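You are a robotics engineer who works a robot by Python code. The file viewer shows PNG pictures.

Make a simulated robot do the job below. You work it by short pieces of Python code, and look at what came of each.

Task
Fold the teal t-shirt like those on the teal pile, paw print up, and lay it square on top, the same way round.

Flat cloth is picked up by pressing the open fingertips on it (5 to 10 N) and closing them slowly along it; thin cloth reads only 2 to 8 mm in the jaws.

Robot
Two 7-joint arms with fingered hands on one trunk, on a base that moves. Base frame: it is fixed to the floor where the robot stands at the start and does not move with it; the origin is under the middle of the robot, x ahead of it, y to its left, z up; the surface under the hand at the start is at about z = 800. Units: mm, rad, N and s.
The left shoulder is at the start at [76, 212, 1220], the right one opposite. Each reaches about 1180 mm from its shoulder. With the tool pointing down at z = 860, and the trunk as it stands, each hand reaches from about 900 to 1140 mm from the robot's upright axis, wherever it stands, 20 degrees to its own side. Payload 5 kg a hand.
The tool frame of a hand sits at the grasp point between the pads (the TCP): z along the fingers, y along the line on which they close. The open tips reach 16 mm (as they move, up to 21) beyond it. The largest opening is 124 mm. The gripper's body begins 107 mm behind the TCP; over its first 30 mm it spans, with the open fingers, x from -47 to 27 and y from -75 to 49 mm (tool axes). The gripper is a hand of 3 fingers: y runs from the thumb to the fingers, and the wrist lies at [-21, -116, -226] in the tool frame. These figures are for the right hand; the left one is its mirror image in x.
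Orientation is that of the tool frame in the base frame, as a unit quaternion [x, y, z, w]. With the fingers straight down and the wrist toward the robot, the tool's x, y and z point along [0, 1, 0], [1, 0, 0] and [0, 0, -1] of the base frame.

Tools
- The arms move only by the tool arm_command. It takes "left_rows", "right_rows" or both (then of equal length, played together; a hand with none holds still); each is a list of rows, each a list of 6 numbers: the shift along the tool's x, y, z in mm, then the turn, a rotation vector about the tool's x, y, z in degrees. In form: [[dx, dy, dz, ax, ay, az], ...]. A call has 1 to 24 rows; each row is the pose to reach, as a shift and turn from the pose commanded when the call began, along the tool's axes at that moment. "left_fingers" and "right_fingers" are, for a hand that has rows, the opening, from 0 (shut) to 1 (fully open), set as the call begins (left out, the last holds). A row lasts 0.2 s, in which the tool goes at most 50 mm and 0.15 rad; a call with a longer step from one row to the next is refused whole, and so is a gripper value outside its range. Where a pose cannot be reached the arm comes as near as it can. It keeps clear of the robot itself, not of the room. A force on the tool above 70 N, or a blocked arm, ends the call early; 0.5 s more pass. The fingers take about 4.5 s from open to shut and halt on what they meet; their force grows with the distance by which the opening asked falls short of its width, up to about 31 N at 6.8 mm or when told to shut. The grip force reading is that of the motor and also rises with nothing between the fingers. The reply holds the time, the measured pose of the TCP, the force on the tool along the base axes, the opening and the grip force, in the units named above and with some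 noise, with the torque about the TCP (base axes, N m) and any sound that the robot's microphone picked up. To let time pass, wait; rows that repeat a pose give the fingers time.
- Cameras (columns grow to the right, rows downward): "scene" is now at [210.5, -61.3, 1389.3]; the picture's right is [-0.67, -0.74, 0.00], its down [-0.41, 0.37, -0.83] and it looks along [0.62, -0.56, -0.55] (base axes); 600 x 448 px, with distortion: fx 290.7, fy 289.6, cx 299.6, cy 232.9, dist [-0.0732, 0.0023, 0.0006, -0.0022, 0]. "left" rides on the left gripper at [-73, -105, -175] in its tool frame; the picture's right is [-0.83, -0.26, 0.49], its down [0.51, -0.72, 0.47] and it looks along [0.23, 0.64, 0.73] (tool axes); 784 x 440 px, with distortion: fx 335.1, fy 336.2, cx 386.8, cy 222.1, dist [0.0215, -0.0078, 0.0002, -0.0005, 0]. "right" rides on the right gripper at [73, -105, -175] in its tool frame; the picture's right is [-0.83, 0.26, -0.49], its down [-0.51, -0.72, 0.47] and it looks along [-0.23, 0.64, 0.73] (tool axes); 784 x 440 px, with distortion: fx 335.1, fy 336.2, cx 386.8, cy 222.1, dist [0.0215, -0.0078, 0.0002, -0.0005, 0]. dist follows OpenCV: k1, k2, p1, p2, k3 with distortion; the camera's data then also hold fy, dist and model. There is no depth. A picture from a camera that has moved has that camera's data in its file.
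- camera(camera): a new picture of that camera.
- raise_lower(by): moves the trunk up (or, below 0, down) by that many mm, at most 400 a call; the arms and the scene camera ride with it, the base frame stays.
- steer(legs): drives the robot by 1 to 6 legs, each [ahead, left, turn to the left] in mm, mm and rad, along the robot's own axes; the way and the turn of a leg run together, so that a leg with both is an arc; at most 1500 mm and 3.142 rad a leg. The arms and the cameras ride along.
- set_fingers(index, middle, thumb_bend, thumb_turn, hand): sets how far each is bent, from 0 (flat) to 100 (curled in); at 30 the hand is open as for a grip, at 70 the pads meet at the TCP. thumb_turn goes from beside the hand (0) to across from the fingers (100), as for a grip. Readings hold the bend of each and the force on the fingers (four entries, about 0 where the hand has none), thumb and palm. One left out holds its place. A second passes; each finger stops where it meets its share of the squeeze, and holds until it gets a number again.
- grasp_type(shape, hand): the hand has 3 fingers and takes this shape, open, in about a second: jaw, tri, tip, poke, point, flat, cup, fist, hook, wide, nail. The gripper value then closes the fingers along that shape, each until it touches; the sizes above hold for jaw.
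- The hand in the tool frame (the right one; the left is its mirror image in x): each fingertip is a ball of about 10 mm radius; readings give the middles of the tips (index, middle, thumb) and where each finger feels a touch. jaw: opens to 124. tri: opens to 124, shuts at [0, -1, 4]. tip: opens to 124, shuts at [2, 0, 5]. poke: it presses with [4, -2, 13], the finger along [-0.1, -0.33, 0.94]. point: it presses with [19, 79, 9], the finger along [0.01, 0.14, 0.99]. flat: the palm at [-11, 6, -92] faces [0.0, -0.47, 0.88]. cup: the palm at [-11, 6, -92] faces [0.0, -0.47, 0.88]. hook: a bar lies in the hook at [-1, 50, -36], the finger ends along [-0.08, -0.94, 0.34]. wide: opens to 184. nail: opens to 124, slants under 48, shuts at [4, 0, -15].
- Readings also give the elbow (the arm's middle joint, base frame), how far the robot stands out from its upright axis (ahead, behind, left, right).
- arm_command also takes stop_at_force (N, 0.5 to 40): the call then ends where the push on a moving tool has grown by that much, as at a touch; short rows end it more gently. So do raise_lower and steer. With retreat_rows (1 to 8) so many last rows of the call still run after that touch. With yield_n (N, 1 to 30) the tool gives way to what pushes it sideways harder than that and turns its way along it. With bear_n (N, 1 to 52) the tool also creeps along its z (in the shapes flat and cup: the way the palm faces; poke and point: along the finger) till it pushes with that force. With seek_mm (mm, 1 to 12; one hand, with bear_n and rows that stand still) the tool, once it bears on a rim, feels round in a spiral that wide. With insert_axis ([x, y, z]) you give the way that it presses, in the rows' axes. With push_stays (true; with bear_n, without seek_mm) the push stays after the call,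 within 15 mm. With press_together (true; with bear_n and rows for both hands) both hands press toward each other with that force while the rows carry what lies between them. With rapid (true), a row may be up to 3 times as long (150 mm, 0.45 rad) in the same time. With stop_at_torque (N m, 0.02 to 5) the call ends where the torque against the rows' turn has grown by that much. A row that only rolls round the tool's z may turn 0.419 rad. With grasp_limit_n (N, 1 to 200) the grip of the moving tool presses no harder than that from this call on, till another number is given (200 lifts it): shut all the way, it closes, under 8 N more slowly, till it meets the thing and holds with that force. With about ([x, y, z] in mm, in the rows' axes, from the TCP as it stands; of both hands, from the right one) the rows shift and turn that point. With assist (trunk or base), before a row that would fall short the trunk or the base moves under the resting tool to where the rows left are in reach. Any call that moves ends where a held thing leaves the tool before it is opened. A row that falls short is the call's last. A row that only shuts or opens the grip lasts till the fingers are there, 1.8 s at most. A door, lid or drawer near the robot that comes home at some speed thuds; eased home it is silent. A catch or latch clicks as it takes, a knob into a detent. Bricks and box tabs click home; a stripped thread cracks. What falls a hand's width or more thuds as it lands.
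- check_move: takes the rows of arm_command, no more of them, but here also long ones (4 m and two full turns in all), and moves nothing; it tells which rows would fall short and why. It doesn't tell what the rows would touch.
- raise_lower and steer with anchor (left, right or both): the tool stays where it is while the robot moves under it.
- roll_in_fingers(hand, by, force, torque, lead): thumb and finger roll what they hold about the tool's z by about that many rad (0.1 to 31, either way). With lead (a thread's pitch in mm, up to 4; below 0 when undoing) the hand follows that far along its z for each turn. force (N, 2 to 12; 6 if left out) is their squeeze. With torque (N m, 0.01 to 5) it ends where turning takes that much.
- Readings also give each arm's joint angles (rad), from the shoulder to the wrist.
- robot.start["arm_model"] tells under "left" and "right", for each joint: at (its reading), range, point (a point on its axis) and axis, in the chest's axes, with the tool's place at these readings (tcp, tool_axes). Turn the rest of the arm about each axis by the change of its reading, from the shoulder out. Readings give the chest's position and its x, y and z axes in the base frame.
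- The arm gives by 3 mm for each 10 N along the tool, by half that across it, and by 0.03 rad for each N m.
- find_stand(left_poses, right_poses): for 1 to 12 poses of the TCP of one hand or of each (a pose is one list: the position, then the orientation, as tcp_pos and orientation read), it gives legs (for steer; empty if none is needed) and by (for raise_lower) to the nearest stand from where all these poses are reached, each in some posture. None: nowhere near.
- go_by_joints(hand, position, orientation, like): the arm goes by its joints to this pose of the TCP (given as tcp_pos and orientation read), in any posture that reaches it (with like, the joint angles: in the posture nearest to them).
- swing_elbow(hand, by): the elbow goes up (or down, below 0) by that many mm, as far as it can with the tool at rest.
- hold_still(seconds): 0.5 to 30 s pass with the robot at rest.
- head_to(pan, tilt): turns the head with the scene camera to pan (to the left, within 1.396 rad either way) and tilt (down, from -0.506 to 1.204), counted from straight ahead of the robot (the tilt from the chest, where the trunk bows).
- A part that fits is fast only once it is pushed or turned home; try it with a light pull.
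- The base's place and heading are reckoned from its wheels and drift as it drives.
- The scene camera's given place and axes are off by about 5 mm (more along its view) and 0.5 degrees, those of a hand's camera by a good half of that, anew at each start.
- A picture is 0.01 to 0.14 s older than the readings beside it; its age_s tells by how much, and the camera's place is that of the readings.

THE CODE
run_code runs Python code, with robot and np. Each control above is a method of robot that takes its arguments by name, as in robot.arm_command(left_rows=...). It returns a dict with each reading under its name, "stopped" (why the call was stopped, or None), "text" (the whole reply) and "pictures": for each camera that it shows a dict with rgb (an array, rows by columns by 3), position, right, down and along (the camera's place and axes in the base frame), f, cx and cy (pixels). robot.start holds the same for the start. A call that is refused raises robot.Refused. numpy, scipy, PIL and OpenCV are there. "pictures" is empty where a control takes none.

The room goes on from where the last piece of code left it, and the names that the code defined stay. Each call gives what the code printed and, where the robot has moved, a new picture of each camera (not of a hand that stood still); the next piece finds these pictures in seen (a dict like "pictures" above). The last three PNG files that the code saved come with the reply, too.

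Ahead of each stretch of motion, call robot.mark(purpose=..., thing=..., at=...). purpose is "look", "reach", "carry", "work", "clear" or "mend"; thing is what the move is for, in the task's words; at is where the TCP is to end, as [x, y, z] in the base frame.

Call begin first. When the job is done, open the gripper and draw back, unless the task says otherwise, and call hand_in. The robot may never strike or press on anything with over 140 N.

Request:
begin()

```text
The code runs in /workdir/runs/start0.
t: 0.0
left_tcp_pos: [854.9, -81.3, 1109.0]
left_orientation: [0.709, 0.705, 0.0, 0.0]
left_ft_force: [0.0, 0.0, 0.0]
left_ft_torque: [0.0, 0.0, 0.0]
left_grip_width: 123.7
left_grasp_force: 0.1
left_shape: jaw
left_bend: [30.0, 30.0, 30.0, 97.0]
left_finger forces: [0.1, 0.0, 0.0, 0.0, 0.1, 0.1]
left_fingertips: [[-9.5, 70.6, 4.1], [16.6, 71.0, 5.3], [-0.2, -72.4, 2.4]]
left_joint angles: [2.107, 0.314, -1.375, 1.491, 0.997, -1.508, 1.131]
left_elbow: [541.3, 326.0, 1242.8]
right_tcp_pos: [535.2, -524.6, 1053.4]
right_orientation: [0.705, 0.709, 0.001, 0.003]
right_ft_force: [0.0, 0.0, 0.0]
right_ft_torque: [0.0, 0.0, 0.0]
right_grip_width: 123.7
right_grasp_force: 0.0
right_shape: jaw
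right_bend: [30.0, 30.0, 30.0, 97.0]
right_finger forces: [0.0, 0.0, 0.0, 0.0, 0.1, 0.0]
right_fingertips: [[9.8, 71.1, 4.1], [-16.5, 71.8, 5.1], [-0.2, -72.2, 2.3]]
right_joint angles: [0.447, 2.562, -0.613, 2.199, 0.463, 0.072, 1.861]
right_elbow: [125.9, -491.1, 1607.1]
trunk travel left (down, up): [-415.0, 149.0]
robot x, y, heading: [3.9, 1.0, 0.0]
stands out: [950.0, 270.0, 410.0, 630.0]
chest position: [58.3, 0.0, 1229.3]
chest axes: [[0.8773, 0.0, -0.4799], [0.0, 1.0, 0.0], [0.4799, 0.0, 0.8773]]
head pan, tilt: [-0.731, 0.586]
at 0 s; pictures: scene, right, left
```

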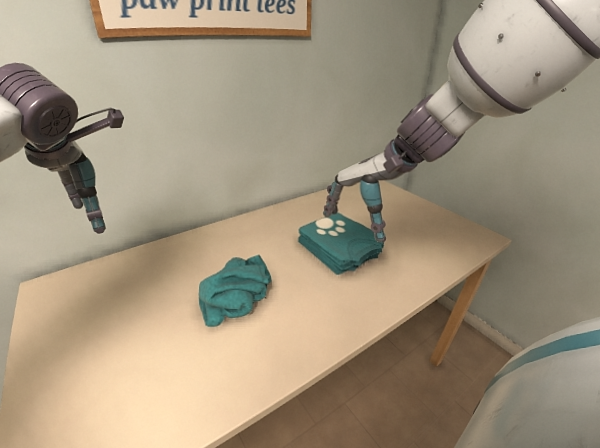

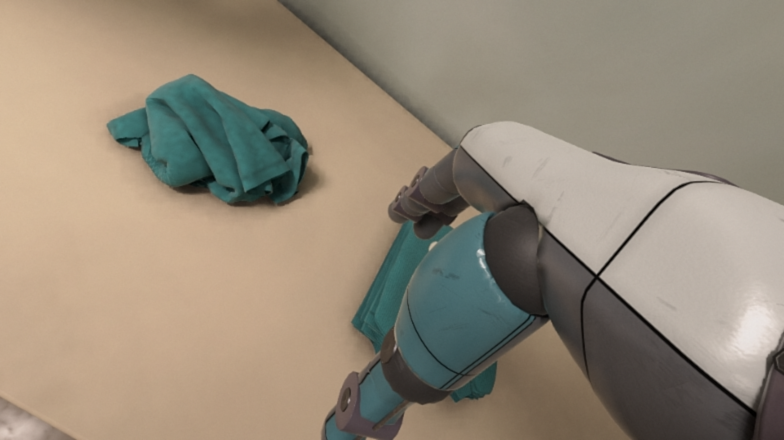

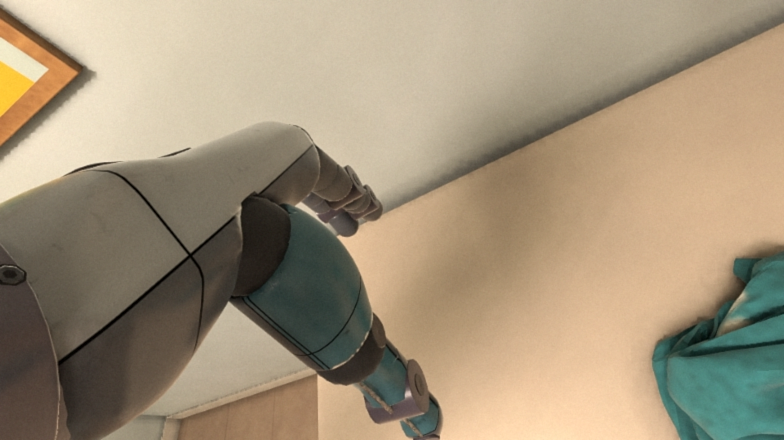

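```python
import cv2, json
from PIL import Image
print(robot.start.keys())
for k,v in robot.start.items():
    if k not in('pictures','text'): print(k, v)
for k,p in robot.start['pictures'].items():
    print(k,{a:b for a,b in p.items() if a!='rgb'})
im=robot.start['pictures']['scene']['rgb']
Image.fromarray(im).resize((1800,1344),Image.LANCZOS).save('s.png')
```

```text
dict_keys(['stopped', 'text', 't', 'left_tcp_pos', 'left_orientation', 'left_ft_force', 'left_ft_torque', 'left_grip_width', 'left_grasp_force', 'left_shape', 'left_bend', 'left_finger forces', 'left_fingertips', 'left_joint angles', 'left_elbow', 'right_tcp_pos', 'right_orientation', 'right_ft_force', 'right_ft_torque', 'right_grip_width', 'right_grasp_force', 'right_shape', 'right_bend', 'right_finger forces', 'right_fingertips', 'right_joint angles', 'right_elbow', 'trunk travel left (down, up)', 'robot x, y, heading', 'stands out', 'chest position', 'chest axes', 'head pan, tilt', 'pictures', 'arm_model'])
stopped None
t 0.0
left_tcp_pos [854.9, -81.3, 1109.0]
left_orientation [0.709, 0.705, 0.0, 0.0]
left_ft_force [0.0, 0.0, 0.0]
left_ft_torque [0.0, 0.0, 0.0]
left_grip_width 123.7
left_grasp_force 0.1
left_shape jaw
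left_bend [30.0, 30.0, 30.0, 97.0]
left_finger forces [0.1, 0.0, 0.0, 0.0, 0.1, 0.1]
left_fingertips [[-9.5, 70.6, 4.1], [16.6, 71.0, 5.3], [-0.2, -72.4, 2.4]]
left_joint angles [2.107, 0.314, -1.375, 1.491, 0.997, -1.508, 1.131]
left_elbow [541.3, 326.0, 1242.8]
right_tcp_pos [535.2, -524.6, 1053.4]
right_orientation [0.705, 0.709, 0.001, 0.003]
right_ft_force [0.0, 0.0, 0.0]
right_ft_torque [0.0, 0.0, 0.0]
right_grip_width 123.7
right_grasp_force 0.0
right_shape jaw
right_bend [30.0, 30.0, 30.0, 97.0]
right_finger forces [0.0, 0.0, 0.0, 0.0, 0.1, 0.0]
right_fingertips [[9.8, 71.1, 4.1], [-16.5, 71.8, 5.1], [-0.2, -72.2, 2.3]]
right_joint angles [0.447, 2.562, -0.613, 2.199, 0.463, 0.072, 1.861]
right_elbow [125.9, -491.1, 1607.1]
trunk travel left (down, up) [-415.0, 149.0]
robot x, y, heading [3.9, 1.0, 0.0]
stands out [950.0, 270.0, 410.0, 630.0]
chest position [58.3, 0.0, 1229.3]
chest axes [[0.8773, 0.0, -0.4799], [0.0, 1.0, 0.0], [0.4799, 0.0, 0.8773]]
head pan, tilt [-0.731, 0.586]
arm_model {'left': {'at': [2.10609, 0.31468, -1.37602, 1.48981, 0.99746, -1.50762, 1.1308], 'range': [[-1.15192, 2.96706], [-0.40143, 2.56563], [-2.56563, 2.56563], [0.03491, 2.51327], [-2.86234, 2.86234], [-2.00713, 2.00713], [-3.00197, 3.00197]], 'point': [[20.0, 127.9, 0.0], [20.0, 211.7, 0.0], [137.4, 256.2, 69.6], [417.1, 326.3, 243.6], [478.1, 212.3, 310.9], [546.6, -59.4, 418.8], [596.8, -59.6, 396.2]], 'axis': [[0.0, -1.0, 0.0], [-0.5102, 0.0, 0.8601], [-0.8178, -0.3096, -0.4851], [0.5521, -0.184, -0.8133], [-0.2282, 0.9048, -0.3596], [-0.3742, -0.4225, -0.8255], [-0.9114, 0.0034, 0.4115]], 'slides': [False, False, False, False, False, False, False], 'tcp': [756.4, -81.5, 276.6], 'tool_axes': [[0.0047, 1.0, 0.0022], [0.8771, -0.0051, 0.4803], [0.4803, -0.0004, -0.8771]]}, 'right':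 {'at': [0.44698, 2.56162, -0.61209, 2.19981, 0.46164, 0.07191, 1.85982], 'range': [[-1.15192, 2.96706], [-0.40143, 2.56563], [-2.56563, 2.56563], [0.03491, 2.51327], [-2.86234, 2.86234], [-2.00713, 2.00713], [-3.00197, 3.00197]], 'point': [[20.0, -128.0, 0.0], [20.0, -211.7, 0.0], [-31.9, -290.4, 108.3], [-121.6, -491.1, 363.4], [16.3, -526.5, 332.0], [292.4, -546.4, 215.7], [342.7, -546.3, 193.3]], 'axis': [[0.0, -1.0, 0.0], [-0.9017, 0.0, -0.4323], [-0.3616, -0.5479, 0.7543], [0.3242, 0.6847, 0.6528], [0.9196, -0.0662, -0.3873], [0.3892, 0.2897, 0.8744], [0.9133, 0.0026, -0.4073]], 'slides': [False, False, False, False, False, False, False], 'tcp': [502.9, -524.7, 74.4], 'tool_axes': [[-0.0043, 1.0, -0.0034], [0.8749, 0.0054, 0.4843], [0.4843, -0.0009, -0.8749]]}}
scene {'position': array([ 210.5,  -61.3, 1389.3]), 'right': array([-0.6682, -0.744 ,  0.    ]), 'down': array([-0.4119,  0.3699, -0.8328]), 'along': array([ 0.6196, -0.5564, -0.5536]), 'f': 290.7, 'cx': 299.6, 'cy': 232.9, 'fy': 289.6, 'dist': array([-0.0732,  0.0023,  0.0006, -0.0022,  0.    ]), 'model': 'radial', 'age_s': 0.038}
right {'position': array([ 428.9, -452.6, 1227.8]), 'right': array([ 0.263 , -0.8287,  0.494 ]), 'down': array([-0.7157, -0.5109, -0.4761]), 'along': array([ 0.647 , -0.2283, -0.7275]), 'f': 335.1, 'cx': 386.8, 'cy': 222.1, 'fy': 336.2, 'dist': array([ 0.0215, -0.0078,  0.0002, -0.0005,  0.    ]), 'model': 'radial', 'age_s': 0.03}
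left {'position': array([ 748.7, -154.6, 1283.3]), 'right': array([-0.2653, -0.8284, -0.4933]), 'down': array([-0.7179,  0.5113, -0.4724]), 'along': array([ 0.6436,  0.2289, -0.7304]), 'f': 335.1, 'cx': 386.8, 'cy': 222.1, 'fy': 336.2, 'dist': array([ 0.0215, -0.0078,  0.0002, -0.0005,  0.    ]), 'model': 'radial', 'age_s': 0.031}
at 0 s; pictures: s.png
```

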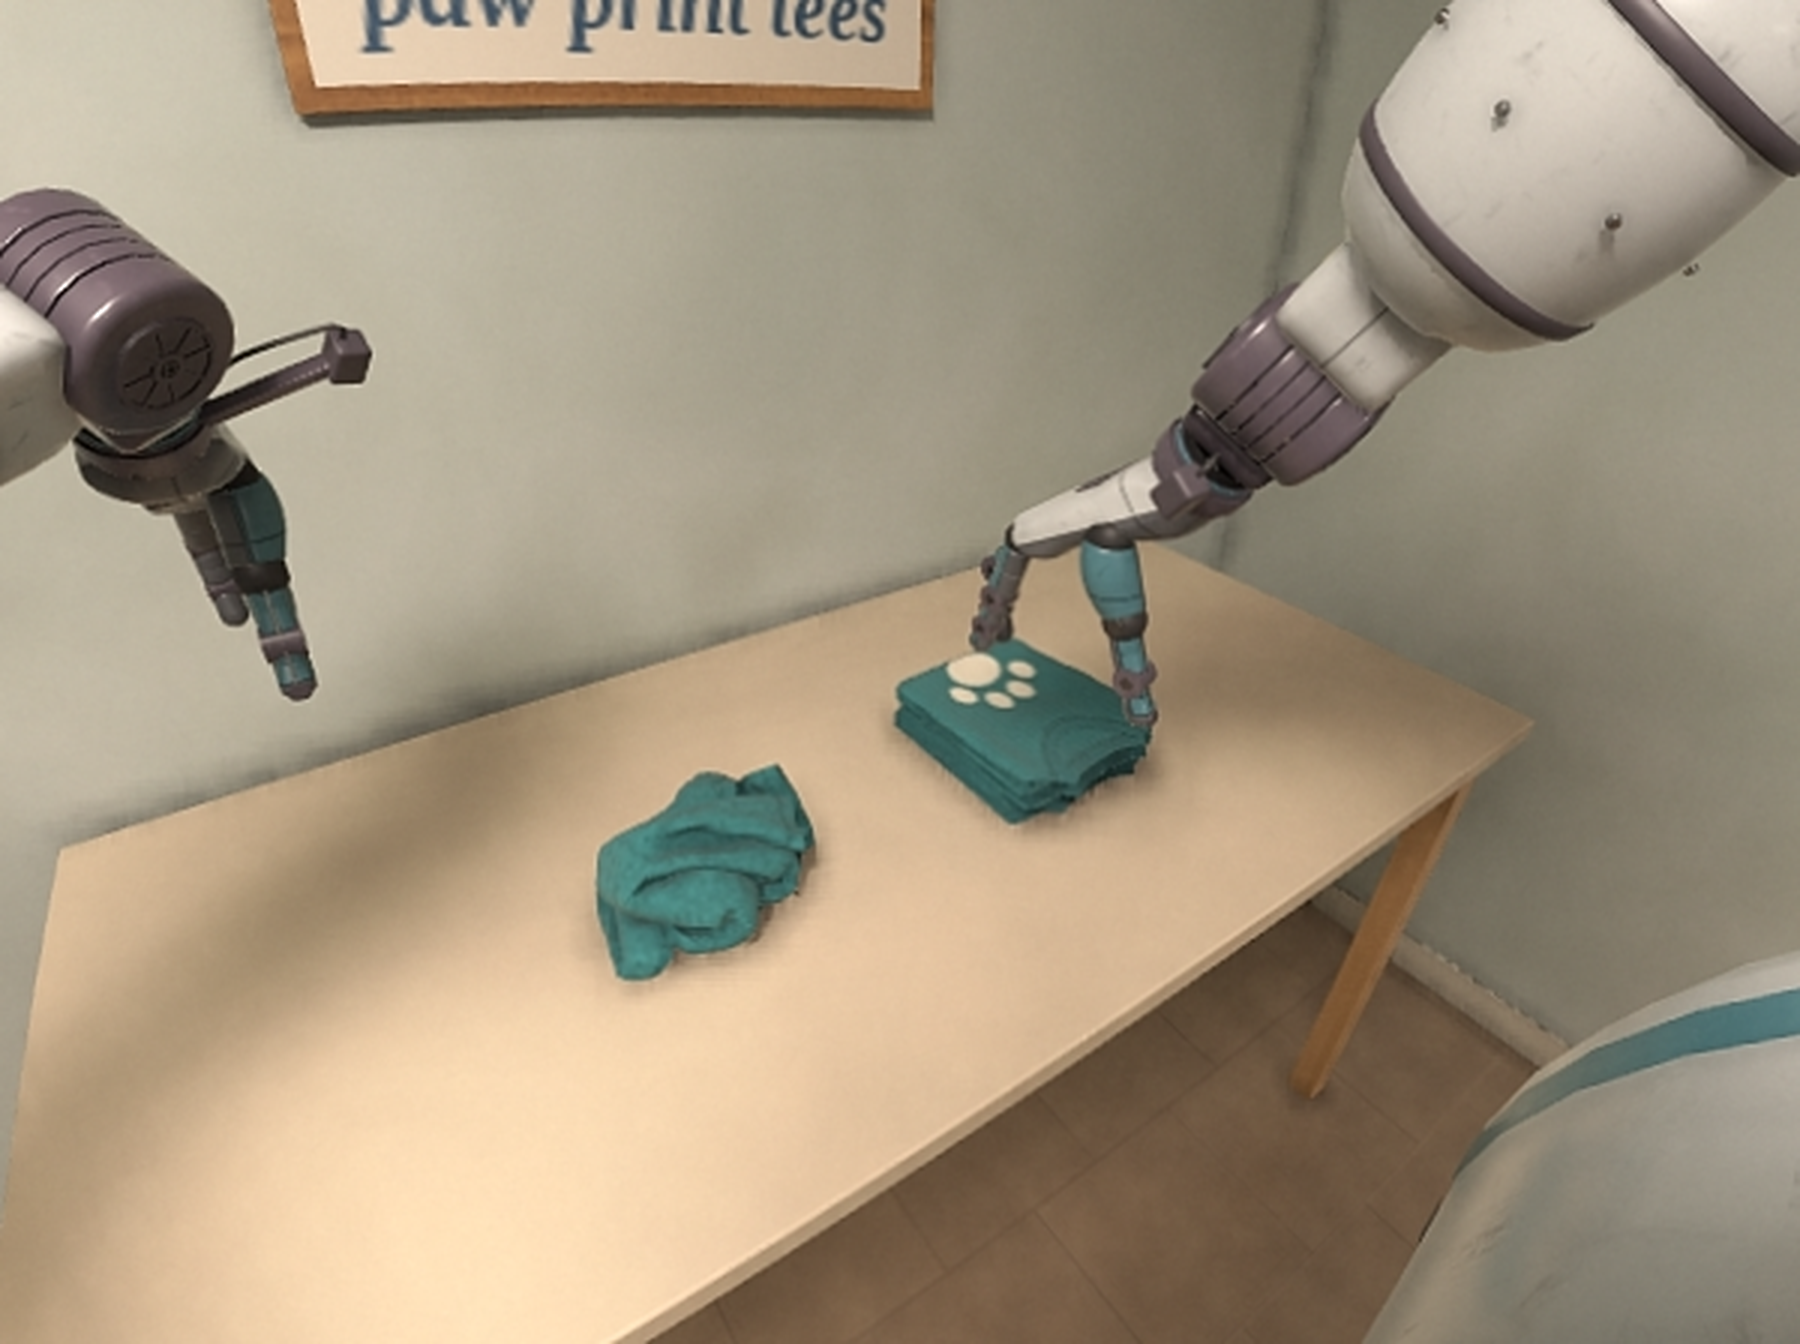

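```python
from scipy.spatial.transform import Rotation as Rot, Slerp
from PIL import ImageDraw
np.set_printoptions(precision=1,suppress=True,linewidth=160)
def Kof(p): return np.array([[p['f'],0,p['cx']],[0,p['fy'],p['cy']],[0,0,1.]])
def Rof(p):
    R=np.array([p['right'],p['down'],p['along']],float)
    u,s,vt=np.linalg.svd(R); return u@vt
def ray(p,uv):
    x=cv2.undistortPointsIter(np.array([[uv]],float),Kof(p),np.array(p['dist'],float),None,None,(3,50,1e-9))[0,0]
    d=Rof(p).T@np.array([x[0],x[1],1.]); return np.array(p['position'],float),d/np.linalg.norm(d)
def onz(p,uv,z=800):
    o,d=ray(p,uv); return o+d*(z-o[2])/d[2]
def proj(p,P):
    P=np.atleast_2d(np.array(P,float)); c=(P-p['position'])@Rof(p).T
    x=c[:,0]/c[:,2]; y=c[:,1]/c[:,2]; r2=x*x+y*y
    k1,k2,p1,p2,k3=p['dist']; f=1+k1*r2+k2*r2*r2
    xd=x*f+2*p1*x*y+p2*(r2+2*x*x); yd=y*f+p1*(r2+2*y*y)+2*p2*x*y
    uv=np.stack([xd*p['f']+p['cx'],yd*p['fy']+p['cy']],1)
    uv[(c[:,2]<=0)|(r2>4.5)]=-1e4
    return uv
def tri(obs):
    A=np.zeros((3,3));b=np.zeros(3)
    for p,uv in obs:
        o,d=ray(p,uv); M=np.eye(3)-np.outer(d,d); A+=M;b+=M@o
    X=np.linalg.solve(A,b)
    return X,[float(np.linalg.norm(np.cross(X-ray(p,uv)[0],ray(p,uv)[1]))) for p,uv in obs]
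def top(p,x0,x1,y0,y1,z=800,s=1.5,name=None,grid=50,gain=1.0):
    # up = +x, left = +y
    H=int((x1-x0)*s);W=int((y1-y0)*s)
    xs=x1-(np.arange(H)+.5)/s; ys=y1-(np.arange(W)+.5)/s
    X,Y=np.meshgrid(xs,ys,indexing='ij')
    uv=proj(p,np.stack([X.ravel(),Y.ravel(),np.full(X.size,z)],1)).astype(np.float32)
    out=cv2.remap(p['rgb'],uv[:,0].reshape(H,W),uv[:,1].reshape(H,W),cv2.INTER_CUBIC)
    if gain!=1: out=np.clip(out.astype(float)*gain,0,255).astype(np.uint8)
    im=Image.fromarray(out)
    if grid:
        d=ImageDraw.Draw(im)
        for x in np.arange(np.ceil(x0/grid)*grid,x1,grid):
            r=(x1-x)*s; d.text((2,r-10),str(int(x)),fill=(255,0,0))
            for y in np.arange(np.ceil(y0/grid)*grid,y1,grid):
                c=(y1-y)*s; d.line([c-3,r,c+3,r],fill=(255,0,0)); d.line([c,r-3,c,r+3],fill=(255,0,0))
        for y in np.arange(np.ceil(y0/grid)*grid,y1,grid):
            d.text(((y1-y)*s+2,2),str(int(y)),fill=(255,0,0))
    if name: im.save(name)
    return im
def crop(p,u0,v0,u1,v1,s,name,gain=1.0,grid=20):
    a=p['rgb'][v0:v1,u0:u1]
    a=cv2.resize(a,None,fx=s,fy=s,interpolation=cv2.INTER_CUBIC)
    if gain!=1: a=np.clip(a.astype(float)*gain,0,255).astype(np.uint8)
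    im=Image.fromarray(a); d=ImageDraw.Draw(im)
    if grid:
        for u in range((u0//grid+1)*grid,u1,grid):
            d.line([(u-u0+.5)*s,0,(u-u0+.5)*s,8],fill=(255,0,0)); d.text(((u-u0+.5)*s+2,8),str(u),fill=(255,0,0))
        for v in range((v0//grid+1)*grid,v1,grid):
            d.line([0,(v-v0+.5)*s,8,(v-v0+.5)*s],fill=(255,0,0)); d.text((10,(v-v0+.5)*s-5),str(v),fill=(255,0,0))
    if name: im.save(name)
    return im
P0=robot.start['pictures']
sc=P0['scene']
for uv in [(20,283),(384,181),(511,240),(204,447),(0,405)]: print(uv,onz(sc,uv))
top(sc,100,1300,-1400,400,s=0.8,name='t.png',grid=100)
crop(P0['right'],80,50,340,230,5,'r.png',1.4)
crop(sc,180,190,400,340,6,'s.png',1.4)
```

```text
(20, 283) [1237.6  173.8  800. ]
(384, 181) [  939.2 -1293.1   800. ]
(511, 240) [  312.4 -1204.4   800. ]
(204, 447) [470.4 -67.6 800. ]
(0, 405) [803.3 234.7 800. ]
at 0 s; pictures: t.png, r.png, s.png
```

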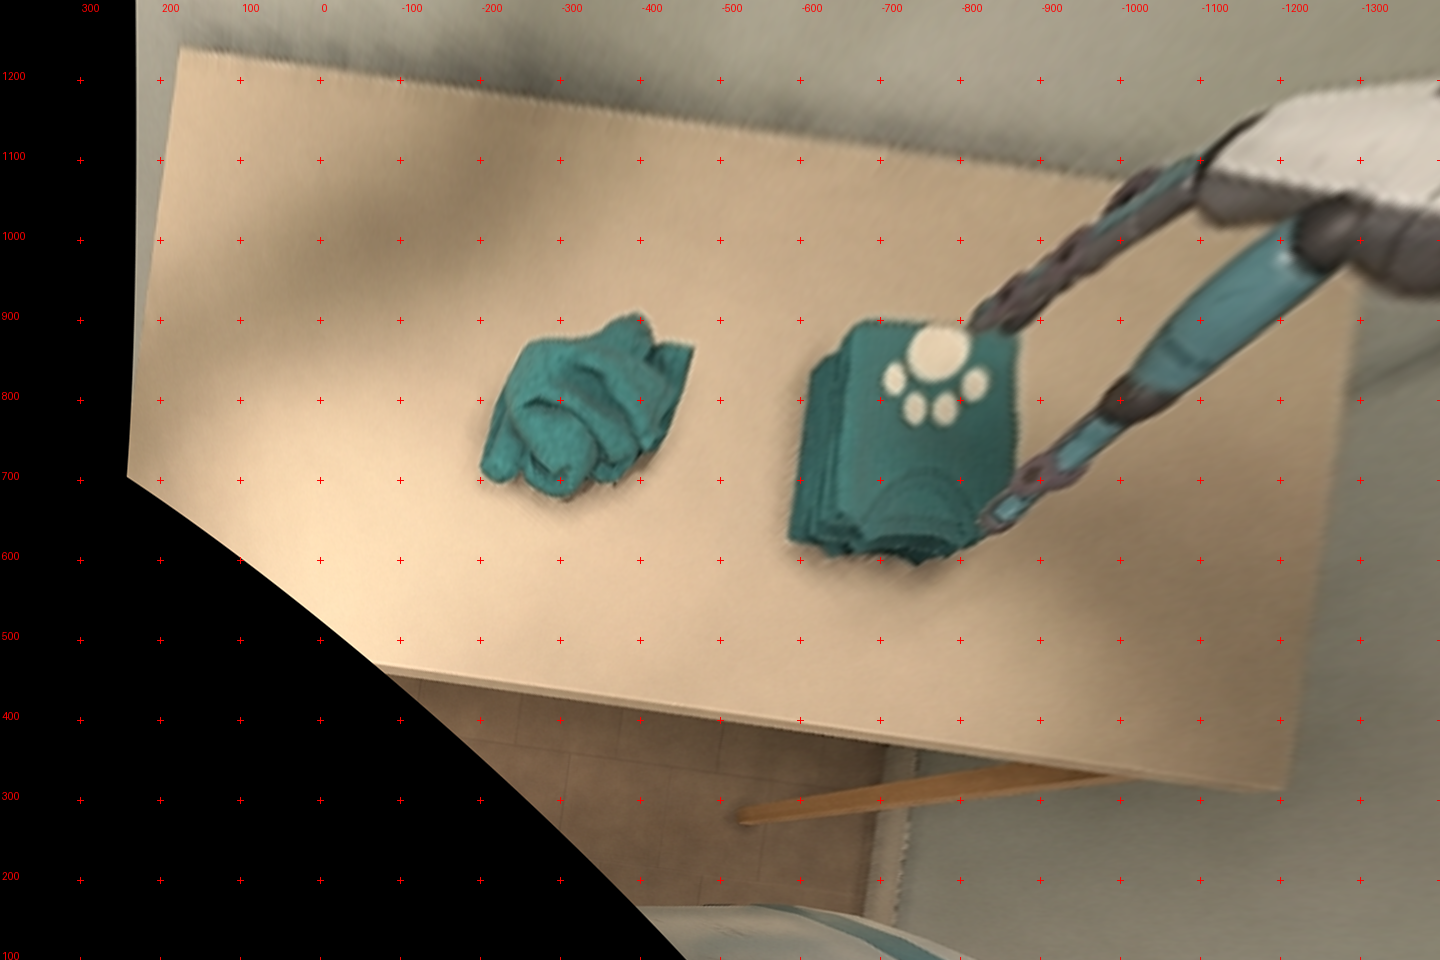

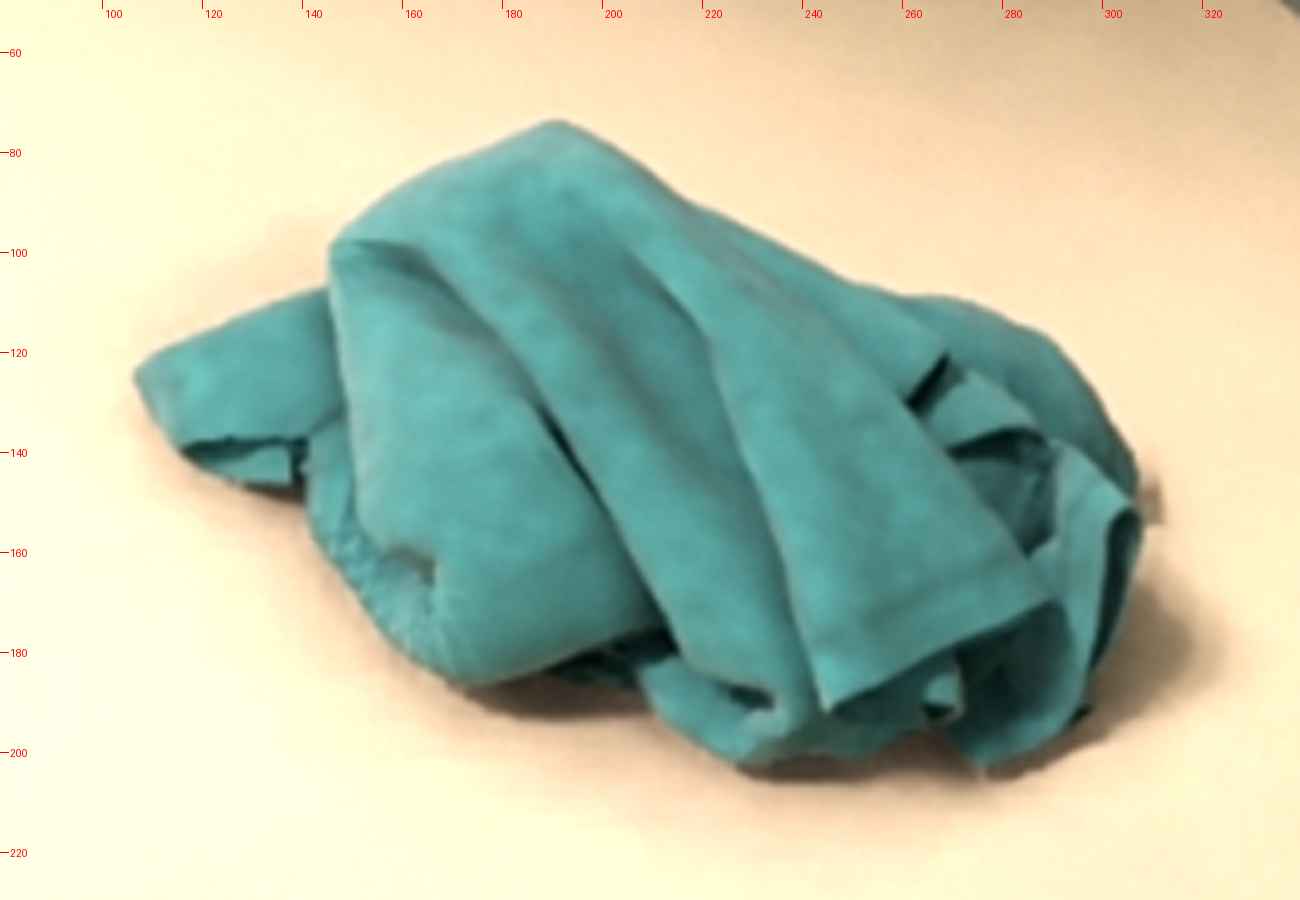

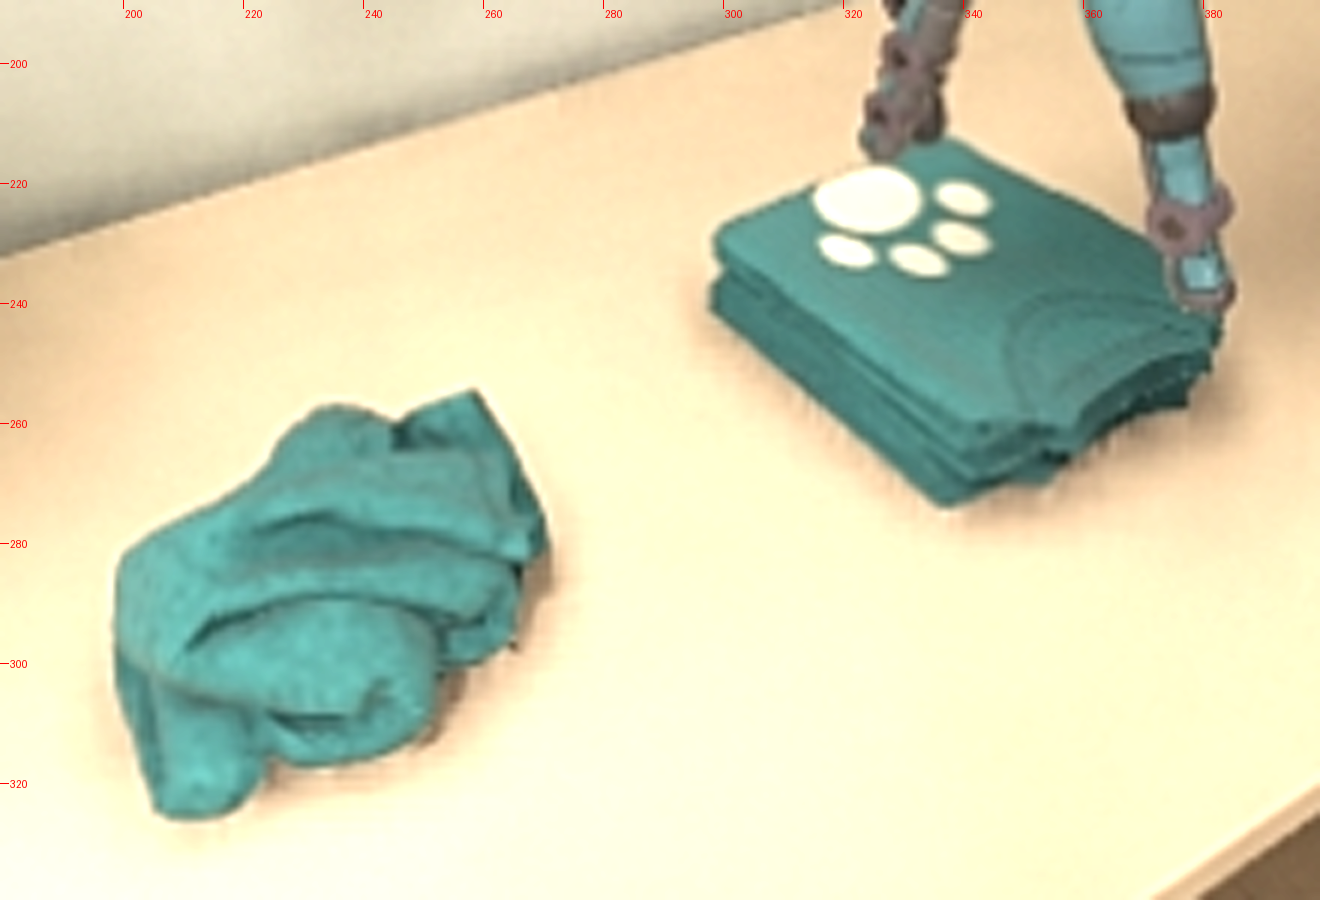

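```python
def shot(cam,n=4):
    acc=None
    for i in range(n):
        r=robot.camera(camera=cam); p=r['pictures'][cam]
        acc=p['rgb'].astype(float) if acc is None else acc+p['rgb']
    p=dict(p); p['rgb']=(acc/n+.5).astype(np.uint8); return p
r=robot.camera(camera='scene'); print(r.keys()); print(r['text'])
S0={c:shot(c,6) for c in ('scene','left','right')}
def enh(im,lo=10,hi=170):
    a=np.array(im).astype(float); return Image.fromarray(np.clip((a-lo)/(hi-lo)*255,0,255).astype(np.uint8))
enh(crop(S0['right'],80,50,340,230,5,None)).save('r.png')
enh(crop(S0['left'],620,230,784,440,5,None)).save('l.png')
enh(crop(S0['scene'],280,195,400,290,11,None),10,140).save('s.png')
```

```text
dict_keys(['stopped', 'text', 'taken', 'pictures'])
taken
at 0 s; pictures: r.png, l.png, s.png
```

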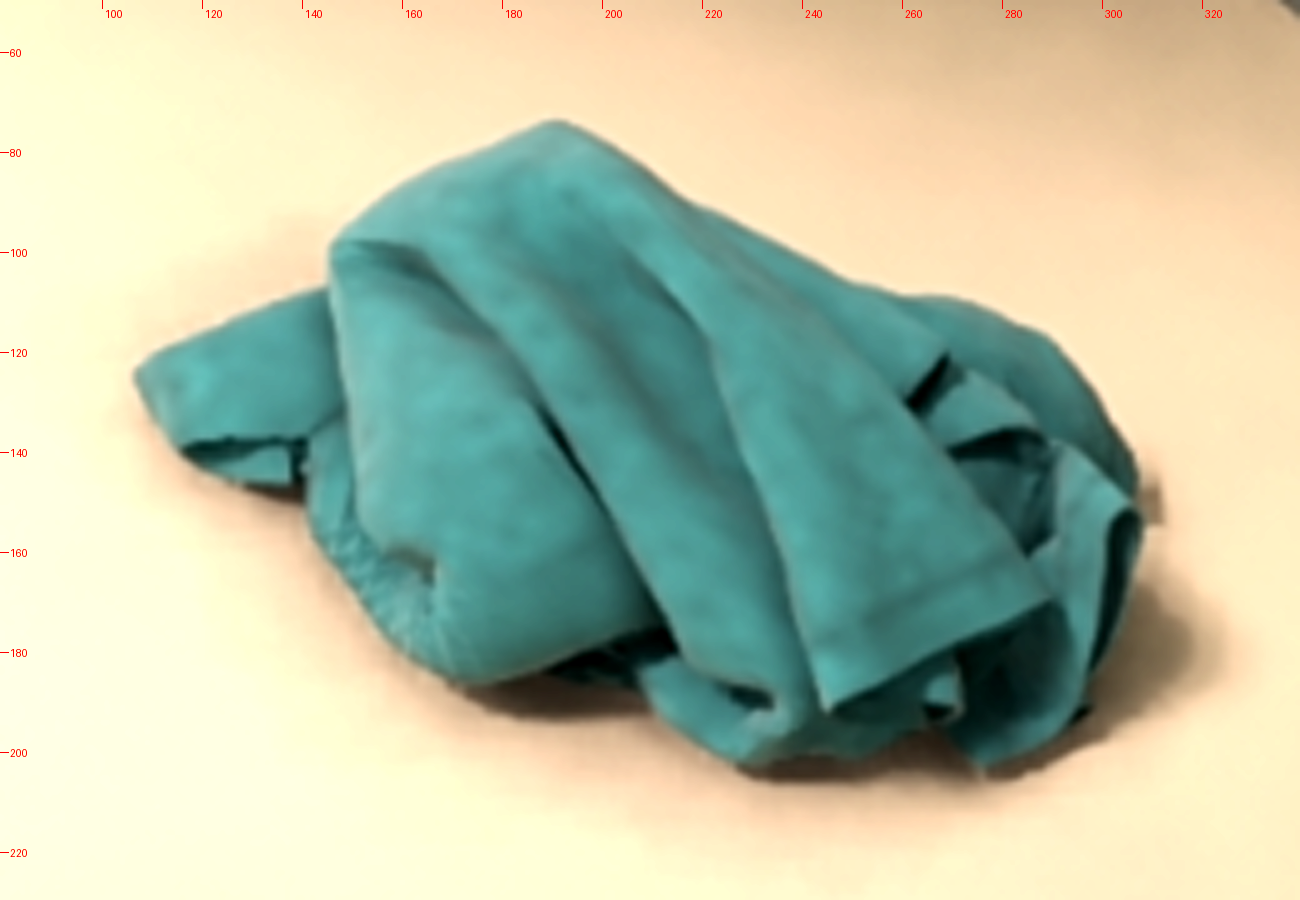

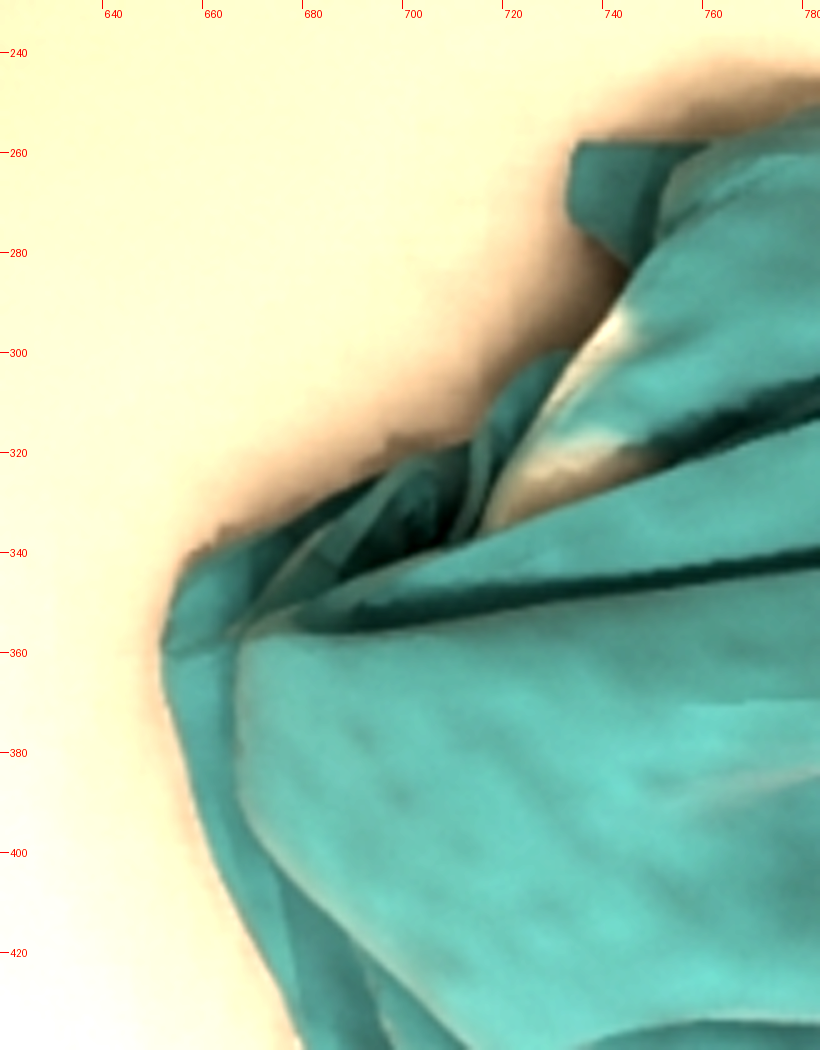

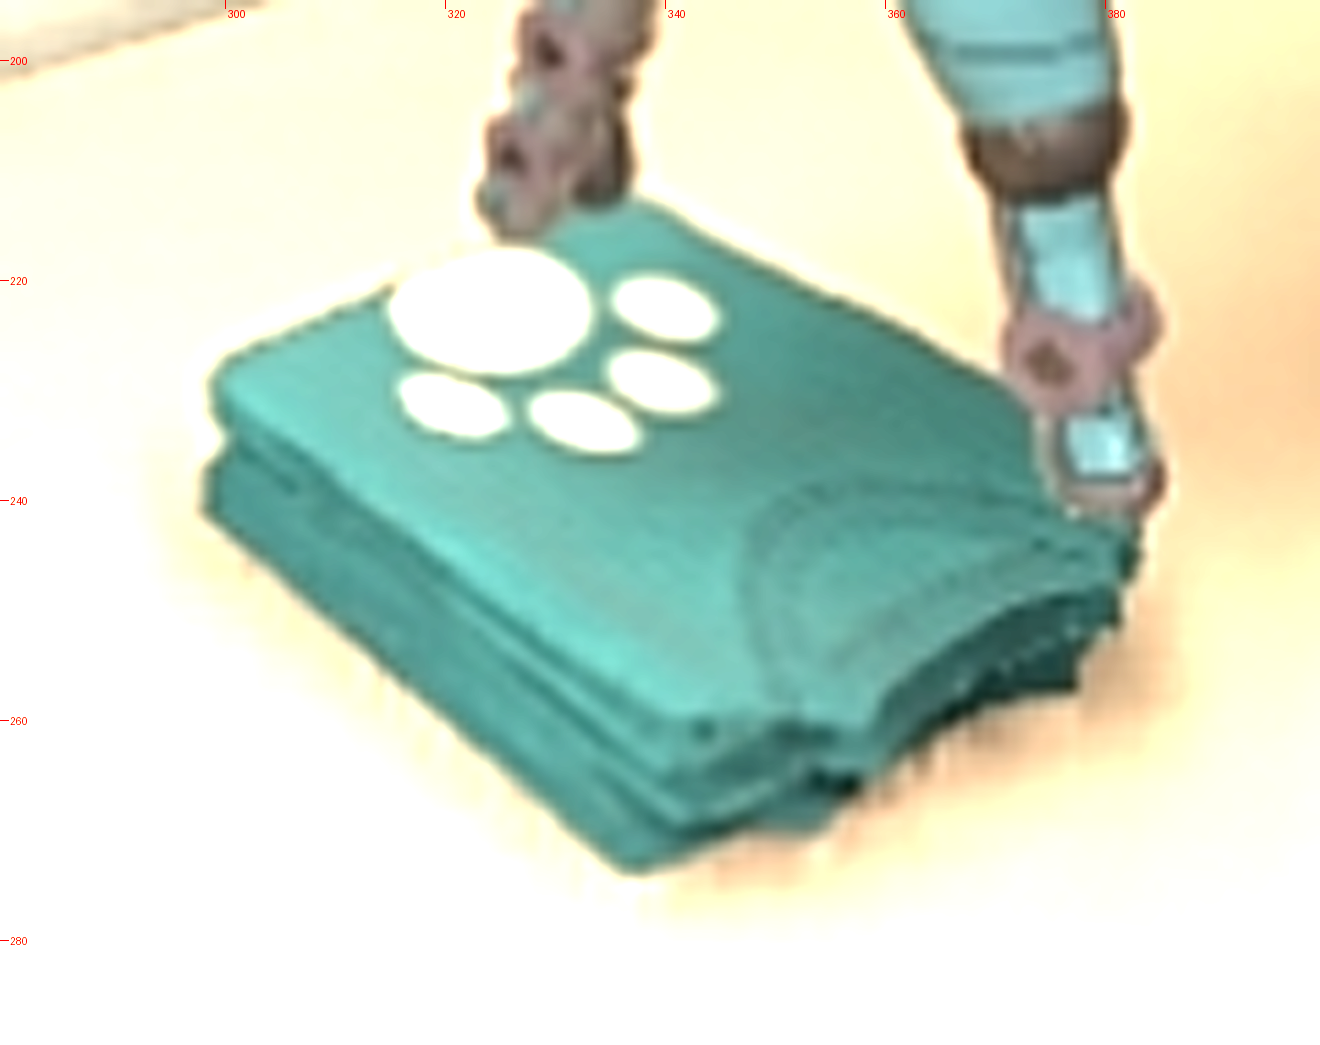

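```python
from scipy.optimize import least_squares
AM=robot.start['arm_model']
def fk_chest(h,q):
    m=AM[h]; R=np.eye(3); t=np.zeros(3); pts=[]
    for i in range(7):
        p=np.array(m['point'][i]); a=np.array(m['axis'][i]); a=a/np.linalg.norm(a)
        pts.append(R@p+t)
        th=q[i]-m['at'][i]; K=np.array([[0,-a[2],a[1]],[a[2],0,-a[0]],[-a[1],a[0],0]])
        Ri=np.eye(3)+np.sin(th)*K+(1-np.cos(th))*K@K
        t=t+R@(p-Ri@p); R=R@Ri
    return R@np.array(m['tcp'])+t, R@np.array(m['tool_axes']).T, np.array(pts)
def fk(h,q,ch):
    cp,cR=ch; p,R,pts=fk_chest(h,q); return cp+cR@p, cR@R, cp+pts@cR.T
def chest(r): return np.array(r['chest position']),np.array(r['chest axes']).T
ch0=chest(robot.start)
for h in('left','right'):
    p,R,pts=fk(h,robot.start[h+'_joint angles'],ch0); print(p,Rot.from_matrix(R).as_quat().round(3)*1000); print(pts)
def ik(h,P,R,ch,q0,w=0.0):
    lo,hi=np.array(AM[h]['range']).T; q0=np.clip(q0,lo+.021,hi-.021)
    def f(q):
        p,Rr,_=fk(h,q,ch)
        return np.r_[(p-P),300*Rot.from_matrix(Rr@R.T).as_rotvec(),w*(q-q0)]
    s=least_squares(f,q0,bounds=(lo+.02,hi-.02),max_nfev=60)
    return s.x,np.linalg.norm(s.fun[:6])
RD=np.array([[0,1,0],[1,0,0],[0,0,-1.]]).T
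def ori(yaw=0,pitch=0,roll=0):
    # yaw about vertical (deg, + left); pitch + : fingers lean forward (along the hand's heading); roll + : fingers lean to left
    return Rot.from_euler('z',yaw,degrees=True).as_matrix()@Rot.from_euler('y',-pitch,degrees=True).as_matrix()@Rot.from_euler('x',roll,degrees=True).as_matrix()@RD
import time
t0=time.time()
seeds=[np.array(robot.start['right_joint angles']),np.array(robot.start['left_joint angles']),np.array([0.5,1.0,-1,1.8,0,0,0.])]
for yaw in (0,45,90):
  print('yaw',yaw)
  for x in (1100,950,800,650,500):
    s=''
    for y in (200,0,-200,-400,-600):
        e=min(ik('right',np.array([x,y,805.]),ori(yaw),ch0,q)[1] for q in seeds)
        s+='%5.0f'%e
    print(x,s)
print(time.time()-t0)
```

```text
[ 854.2  -82.4 1110.2] [709. 705.   0.   1.]
[[  75.8  127.9 1219.7]
 [  75.8  211.7 1219.7]
 [ 212.3  256.1 1224.5]
 [ 541.2  326.  1243.3]
 [ 626.7  211.9 1273.3]
 [ 738.   -60.  1335.5]
 [ 771.3  -60.3 1291.6]]
[ 535.2 -525.4 1053.4] [706. 708.   2.   2.]
[[  75.8 -128.  1219.7]
 [  75.8 -211.7 1219.7]
 [  82.3 -290.4 1339.7]
 [ 126.  -491.  1606.6]
 [ 231.9 -526.6 1512.9]
 [ 418.3 -546.9 1278.4]
 [ 451.7 -546.9 1234.6]]
yaw 0
1100    71   20    4   24   76
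950     0    0    0    0    0
800     0    0    0    0    0
650     0    0    0    0    0
500     0    0    1    0    0
yaw 45
1100    85   48   45   74  131
950     0    0    0    0   29
800     0    0    0    0    0
650     0    0    0    0    0
500     0    0    0    0    0
yaw 90
1100   141  111  111  140  194
950    30    0    0   32   93
800     0    0    0    0    0
650     0    0    0    0    0
500     0    0    0    0    0
8.779680013656616
at 0 s; pictures: none, as the robot has not moved
```

```python
ST=dict(robot.start)
def pose(h,r=None):
    r=r or ST
    return np.array(r[h+'_tcp_pos'],float),Rot.from_quat(r[h+'_orientation']).as_matrix()
def rel(p0,R0,P,R):
    return [float(v) for v in np.r_[R0.T@(np.array(P,float)-p0),np.degrees(Rot.from_matrix(R0.T@R).as_rotvec())]]
def chk(h,poses):
    p0,R0=pose(h)
    r=robot.check_move(**{h+'_rows':[rel(p0,R0,P,R) for P,R in poses]}); return r
r=chk('right',[([700,-300,900],ori(0)),([700,-300,810],ori(0))]); print(r)
r=chk('right',[([500,-200,900],ori(0)),([500,-200,810],ori(0))]); print(r['text'])
r=chk('right',[([500,-200,900],ori(90)),([500,-200,810],ori(90))]); print(r['text'])
r=chk('right',[([900,-200,900],ori(90)),([900,-200,810],ori(90))]); print(r['text'])
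r=chk('left',[([500,200,900],ori(0)),([500,200,810],ori(0))]); print(r['text'])
r=chk('left',[([500,200,900],ori(-90)),([500,200,810],ori(-90))]); print(r['text'])
r=chk('left',[([700,200,900],ori(0)),([700,200,1400],ori(0,40))]); print(r['text'])
print(tri([(S0['right'],(245,191)),(S0['scene'],(267,282))]))
print(tri([(S0['right'],(290,170)),(S0['scene'],(261,266))]))
print(tri([(S0['right'],(305,152)),(S0['scene'],(258,255))]))
```

```text
{'stopped': None, 'text': 'every row is in reach\nright fingertips at the last pose, as now bent (base frame): [[771.0, -291.0, 806.0], [772.0, -316.0, 805.0], [628.0, -300.0, 808.0]]', 'every row is in reach': '', 'right fingertips at the last pose, as now bent (base frame)': [[771.0, -291.0, 806.0], [772.0, -316.0, 805.0], [628.0, -300.0, 808.0]], 'pictures': {}}
right hand would fall short: row 1, 2 (row 1: joint 4 at its end (1 is at the shoulder); short by 147.0 mm and 0.0 rad; another posture of the arm reaches the last pose; with assist the robot looks for a place from which the rows are in reach)
right fingertips at the last pose, as now bent (base frame): [[571.0, -191.0, 807.0], [572.0, -216.0, 805.0], [428.0, -200.0, 809.0]]
every row is in reach
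right fingertips at the last pose, as now bent (base frame): [[491.0, -129.0, 807.0], [516.0, -128.0, 806.0], [500.0, -272.0, 808.0]]
right hand would fall short: row 1, 2 (row 1: joint 1, 2 at its end (1 is at the shoulder); short by 5.0 mm and 0.017 rad; another posture of the arm reaches the last pose; with assist the robot looks for a place from which the rows are in reach)
right fingertips at the last pose, as now bent (base frame): [[891.0, -129.0, 806.0], [916.0, -128.0, 805.0], [900.0, -272.0, 808.0]]
left hand would fall short: row 1, 2 (row 1: joint 4 at its end (1 is at the shoulder); short by 54.0 mm and 0.0 rad; another posture of the arm reaches the last pose; with assist the robot looks for a place from which the rows are in reach)
left fingertips at the last pose, as now bent (base frame): [[571.0, 191.0, 806.0], [571.0, 216.0, 805.0], [428.0, 200.0, 808.0]]
every row is in reach
left fingertips at the last pose, as now bent (base frame): [[491.0, 129.0, 806.0], [516.0, 129.0, 805.0], [500.0, 272.0, 808.0]]
every row is in reach
left fingertips at the last pose, as now bent (base frame): [[756.0, 191.0, 1442.0], [757.0, 216.0, 1442.0], [646.0, 200.0, 1352.0]]
(array([ 690.3, -379.7,  848.7]), [4.614730493728453, 4.614730493728315])
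(array([ 760.9, -408.9,  844.9]), [3.1267179940143297, 3.1267179940144234])
(array([ 780.6, -414.2,  871.4]), [2.447333259879913, 2.4473332598799598])
at 0 s; pictures: scene
```

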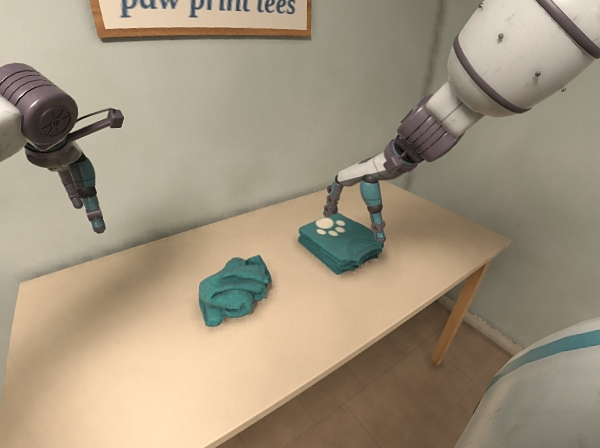

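```python
import re
t0=time.time()
def short(h,poses):
    t=chk(h,poses)['text']
    if t.startswith('every'): return 0
    m=re.search(r'short by ([\d.]+) mm',t); return float(m.group(1)) if m else -1
for yaw in (0,30,60,90):
  print('yaw',yaw)
  for x in (1050,950,850,750,650,550,450):
    s=''
    for y in (250,50,-150,-350):
        s+='%5.0f'%short('left',[([800,200,1000],ori(-yaw/2)),([x,-y+100,810],ori(-yaw))])
    print(x,s)
print(time.time()-t0)
```

```text
yaw 0
1050    22    0    0    0
950     0    0    0    0
850     0    0    0    0
750     0    0    0    0
650     0    0    0    0
550     0    0    0    0
450     0   24   66    0
yaw 30
1050    30    0    0   36
950     0    0    0    0
850     0    0    0    0
750     0    0    0    0
650     0    0    0    0
550     0    0    0    0
450     0   13    0    0
yaw 60
1050    71   31   38   90
950     0    0    0    0
850     0    0    0    0
750     0    0    0    0
650     0    0    0    0
550     0    0    0    0
450     0    0    0    0
yaw 90
1050   129   84   87  141
950    28    0    3   59
850     0    0    0    0
750     0    0    0    0
650     0    0    0    0
550     0    0    0    0
450     0    0    0    0
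35.0415244102478
at 0 s; pictures: scene
```

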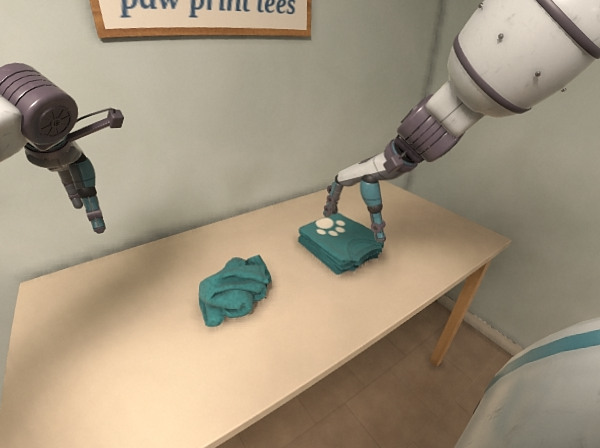

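```python
TH=np.radians(-7.9)
RW=Rot.from_euler('z',TH).as_matrix()   # work (table) frame -> base
def W2B(p): return RW@np.array(p,float)
def B2W(p): return RW.T@np.array(p,float)
def Wp(p):
    q=dict(p)
    for k in('position','right','down','along'): q[k]=B2W(p[k])
    return q
def wshot(cam,n=4): return Wp(shot(cam,n))
def upd(r,show=True):
    global ST
    for k,v in r.items():
        if k not in('pictures','text'): ST[k]=v
    if show: status(r)
    return r
def wpose(h):
    p,R=pose(h); return B2W(p),RW.T@R
def ypr(R):
    M=R@RD.T; a=Rot.from_matrix(M).as_euler('ZYX',degrees=True); return np.array([a[0],-a[1],a[2]])
def status(r=None):
    if r is not None and r.get('stopped'): print('STOPPED:',r['stopped'])
    for h in('left','right'):
        p,R=wpose(h)
        print(h,p,'ypr',ypr(R),'F',B2W(ST[h+'_ft_force']),'w',ST[h+'_grip_width'],'gf',ST[h+'_grasp_force'],'ff',ST[h+'_finger forces'],'elb',B2W(ST[h+'_elbow']))
    print('t',ST['t'])
S0w={k:Wp(v) for k,v in S0.items()}
robot.mark(purpose='reach',thing='teal t-shirt',at=[590,-735,1053])
r=upd(robot.steer(legs=[[68,-137,float(TH)]]))
print(r['text'])
robot.mark(purpose='look',thing='teal t-shirt and teal pile',at=ST['right_tcp_pos'])
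r=upd(robot.head_to(pan=-0.15,tilt=0.8),False)
S1={c:wshot(c) for c in('scene','left','right')}
top(S1['scene'],400,1250,-900,400,s=1.0,name='t.png',grid=100)
```

```text
left [ 933.1 -221.4 1108.2] ypr [-0.3 -0.1  0.2] F [ 0.3 -0.6  0. ] w 123.7 gf 0.0 ff [0.1, 0.0, 0.0, 0.0, 0.0, 0.1] elb [ 619.9  189.1 1243. ]
right [ 613.1 -664.  1051.5] ypr [0.4 0.3 0.2] F [0.2 0.1 0.1] w 123.7 gf 0.1 ff [0.0, 0.0, 0.0, 0.1, 0.0, 0.0] elb [ 203.1 -628.  1606. ]
t 1.7
t: 1.7
left_tcp_pos: [893.8, -347.5, 1108.2]
left_orientation: [0.756, 0.655, 0.001, -0.002]
left_ft_force: [0.2, -0.6, 0.0]
left_ft_torque: [0.07, 0.04, 0.01]
left_grip_width: 123.7
left_grasp_force: 0.0
left_shape: jaw
left_bend: [30.0, 30.0, 30.0, 97.0]
left_finger forces: [0.1, 0.0, 0.0, 0.0, 0.0, 0.1]
left_fingertips: [[-9.5, 70.6, 4.1], [16.6, 71.0, 5.3], [-0.2, -72.4, 2.4]]
left_joint angles: [2.107, 0.314, -1.377, 1.489, 0.998, -1.51, 1.129]
left_elbow: [640.0, 102.1, 1243.0]
right_tcp_pos: [516.0, -742.0, 1051.5]
right_orientation: [0.752, 0.659, 0.003, 0.001]
right_ft_force: [0.2, 0.1, 0.1]
right_ft_torque: [-0.04, 0.03, -0.05]
right_grip_width: 123.7
right_grasp_force: 0.1
right_shape: jaw
right_bend: [30.0, 30.0, 30.0, 97.0]
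right_finger forces: [0.0, 0.0, 0.0, 0.1, 0.0, 0.0]
right_fingertips: [[9.8, 71.1, 4.1], [-16.5, 71.8, 5.1], [-0.2, -72.2, 2.3]]
right_joint angles: [0.449, 2.56, -0.613, 2.199, 0.461, 0.073, 1.861]
right_elbow: [114.9, -650.0, 1606.0]
trunk travel left (down, up): [-415.0, 149.0]
robot x, y, heading: [56.7, -143.0, -0.139]
stands out: [950.0, 260.0, 400.0, 630.0]
chest position: [116.8, -156.6, 1229.2]
chest axes: [[0.8686, -0.1203, -0.4806], [0.1386, 0.9903, 0.0026], [0.4756, -0.0689, 0.8769]]
head pan, tilt: [-0.731, 0.586]
at 3 s; pictures: scene, right, left, t.png
```

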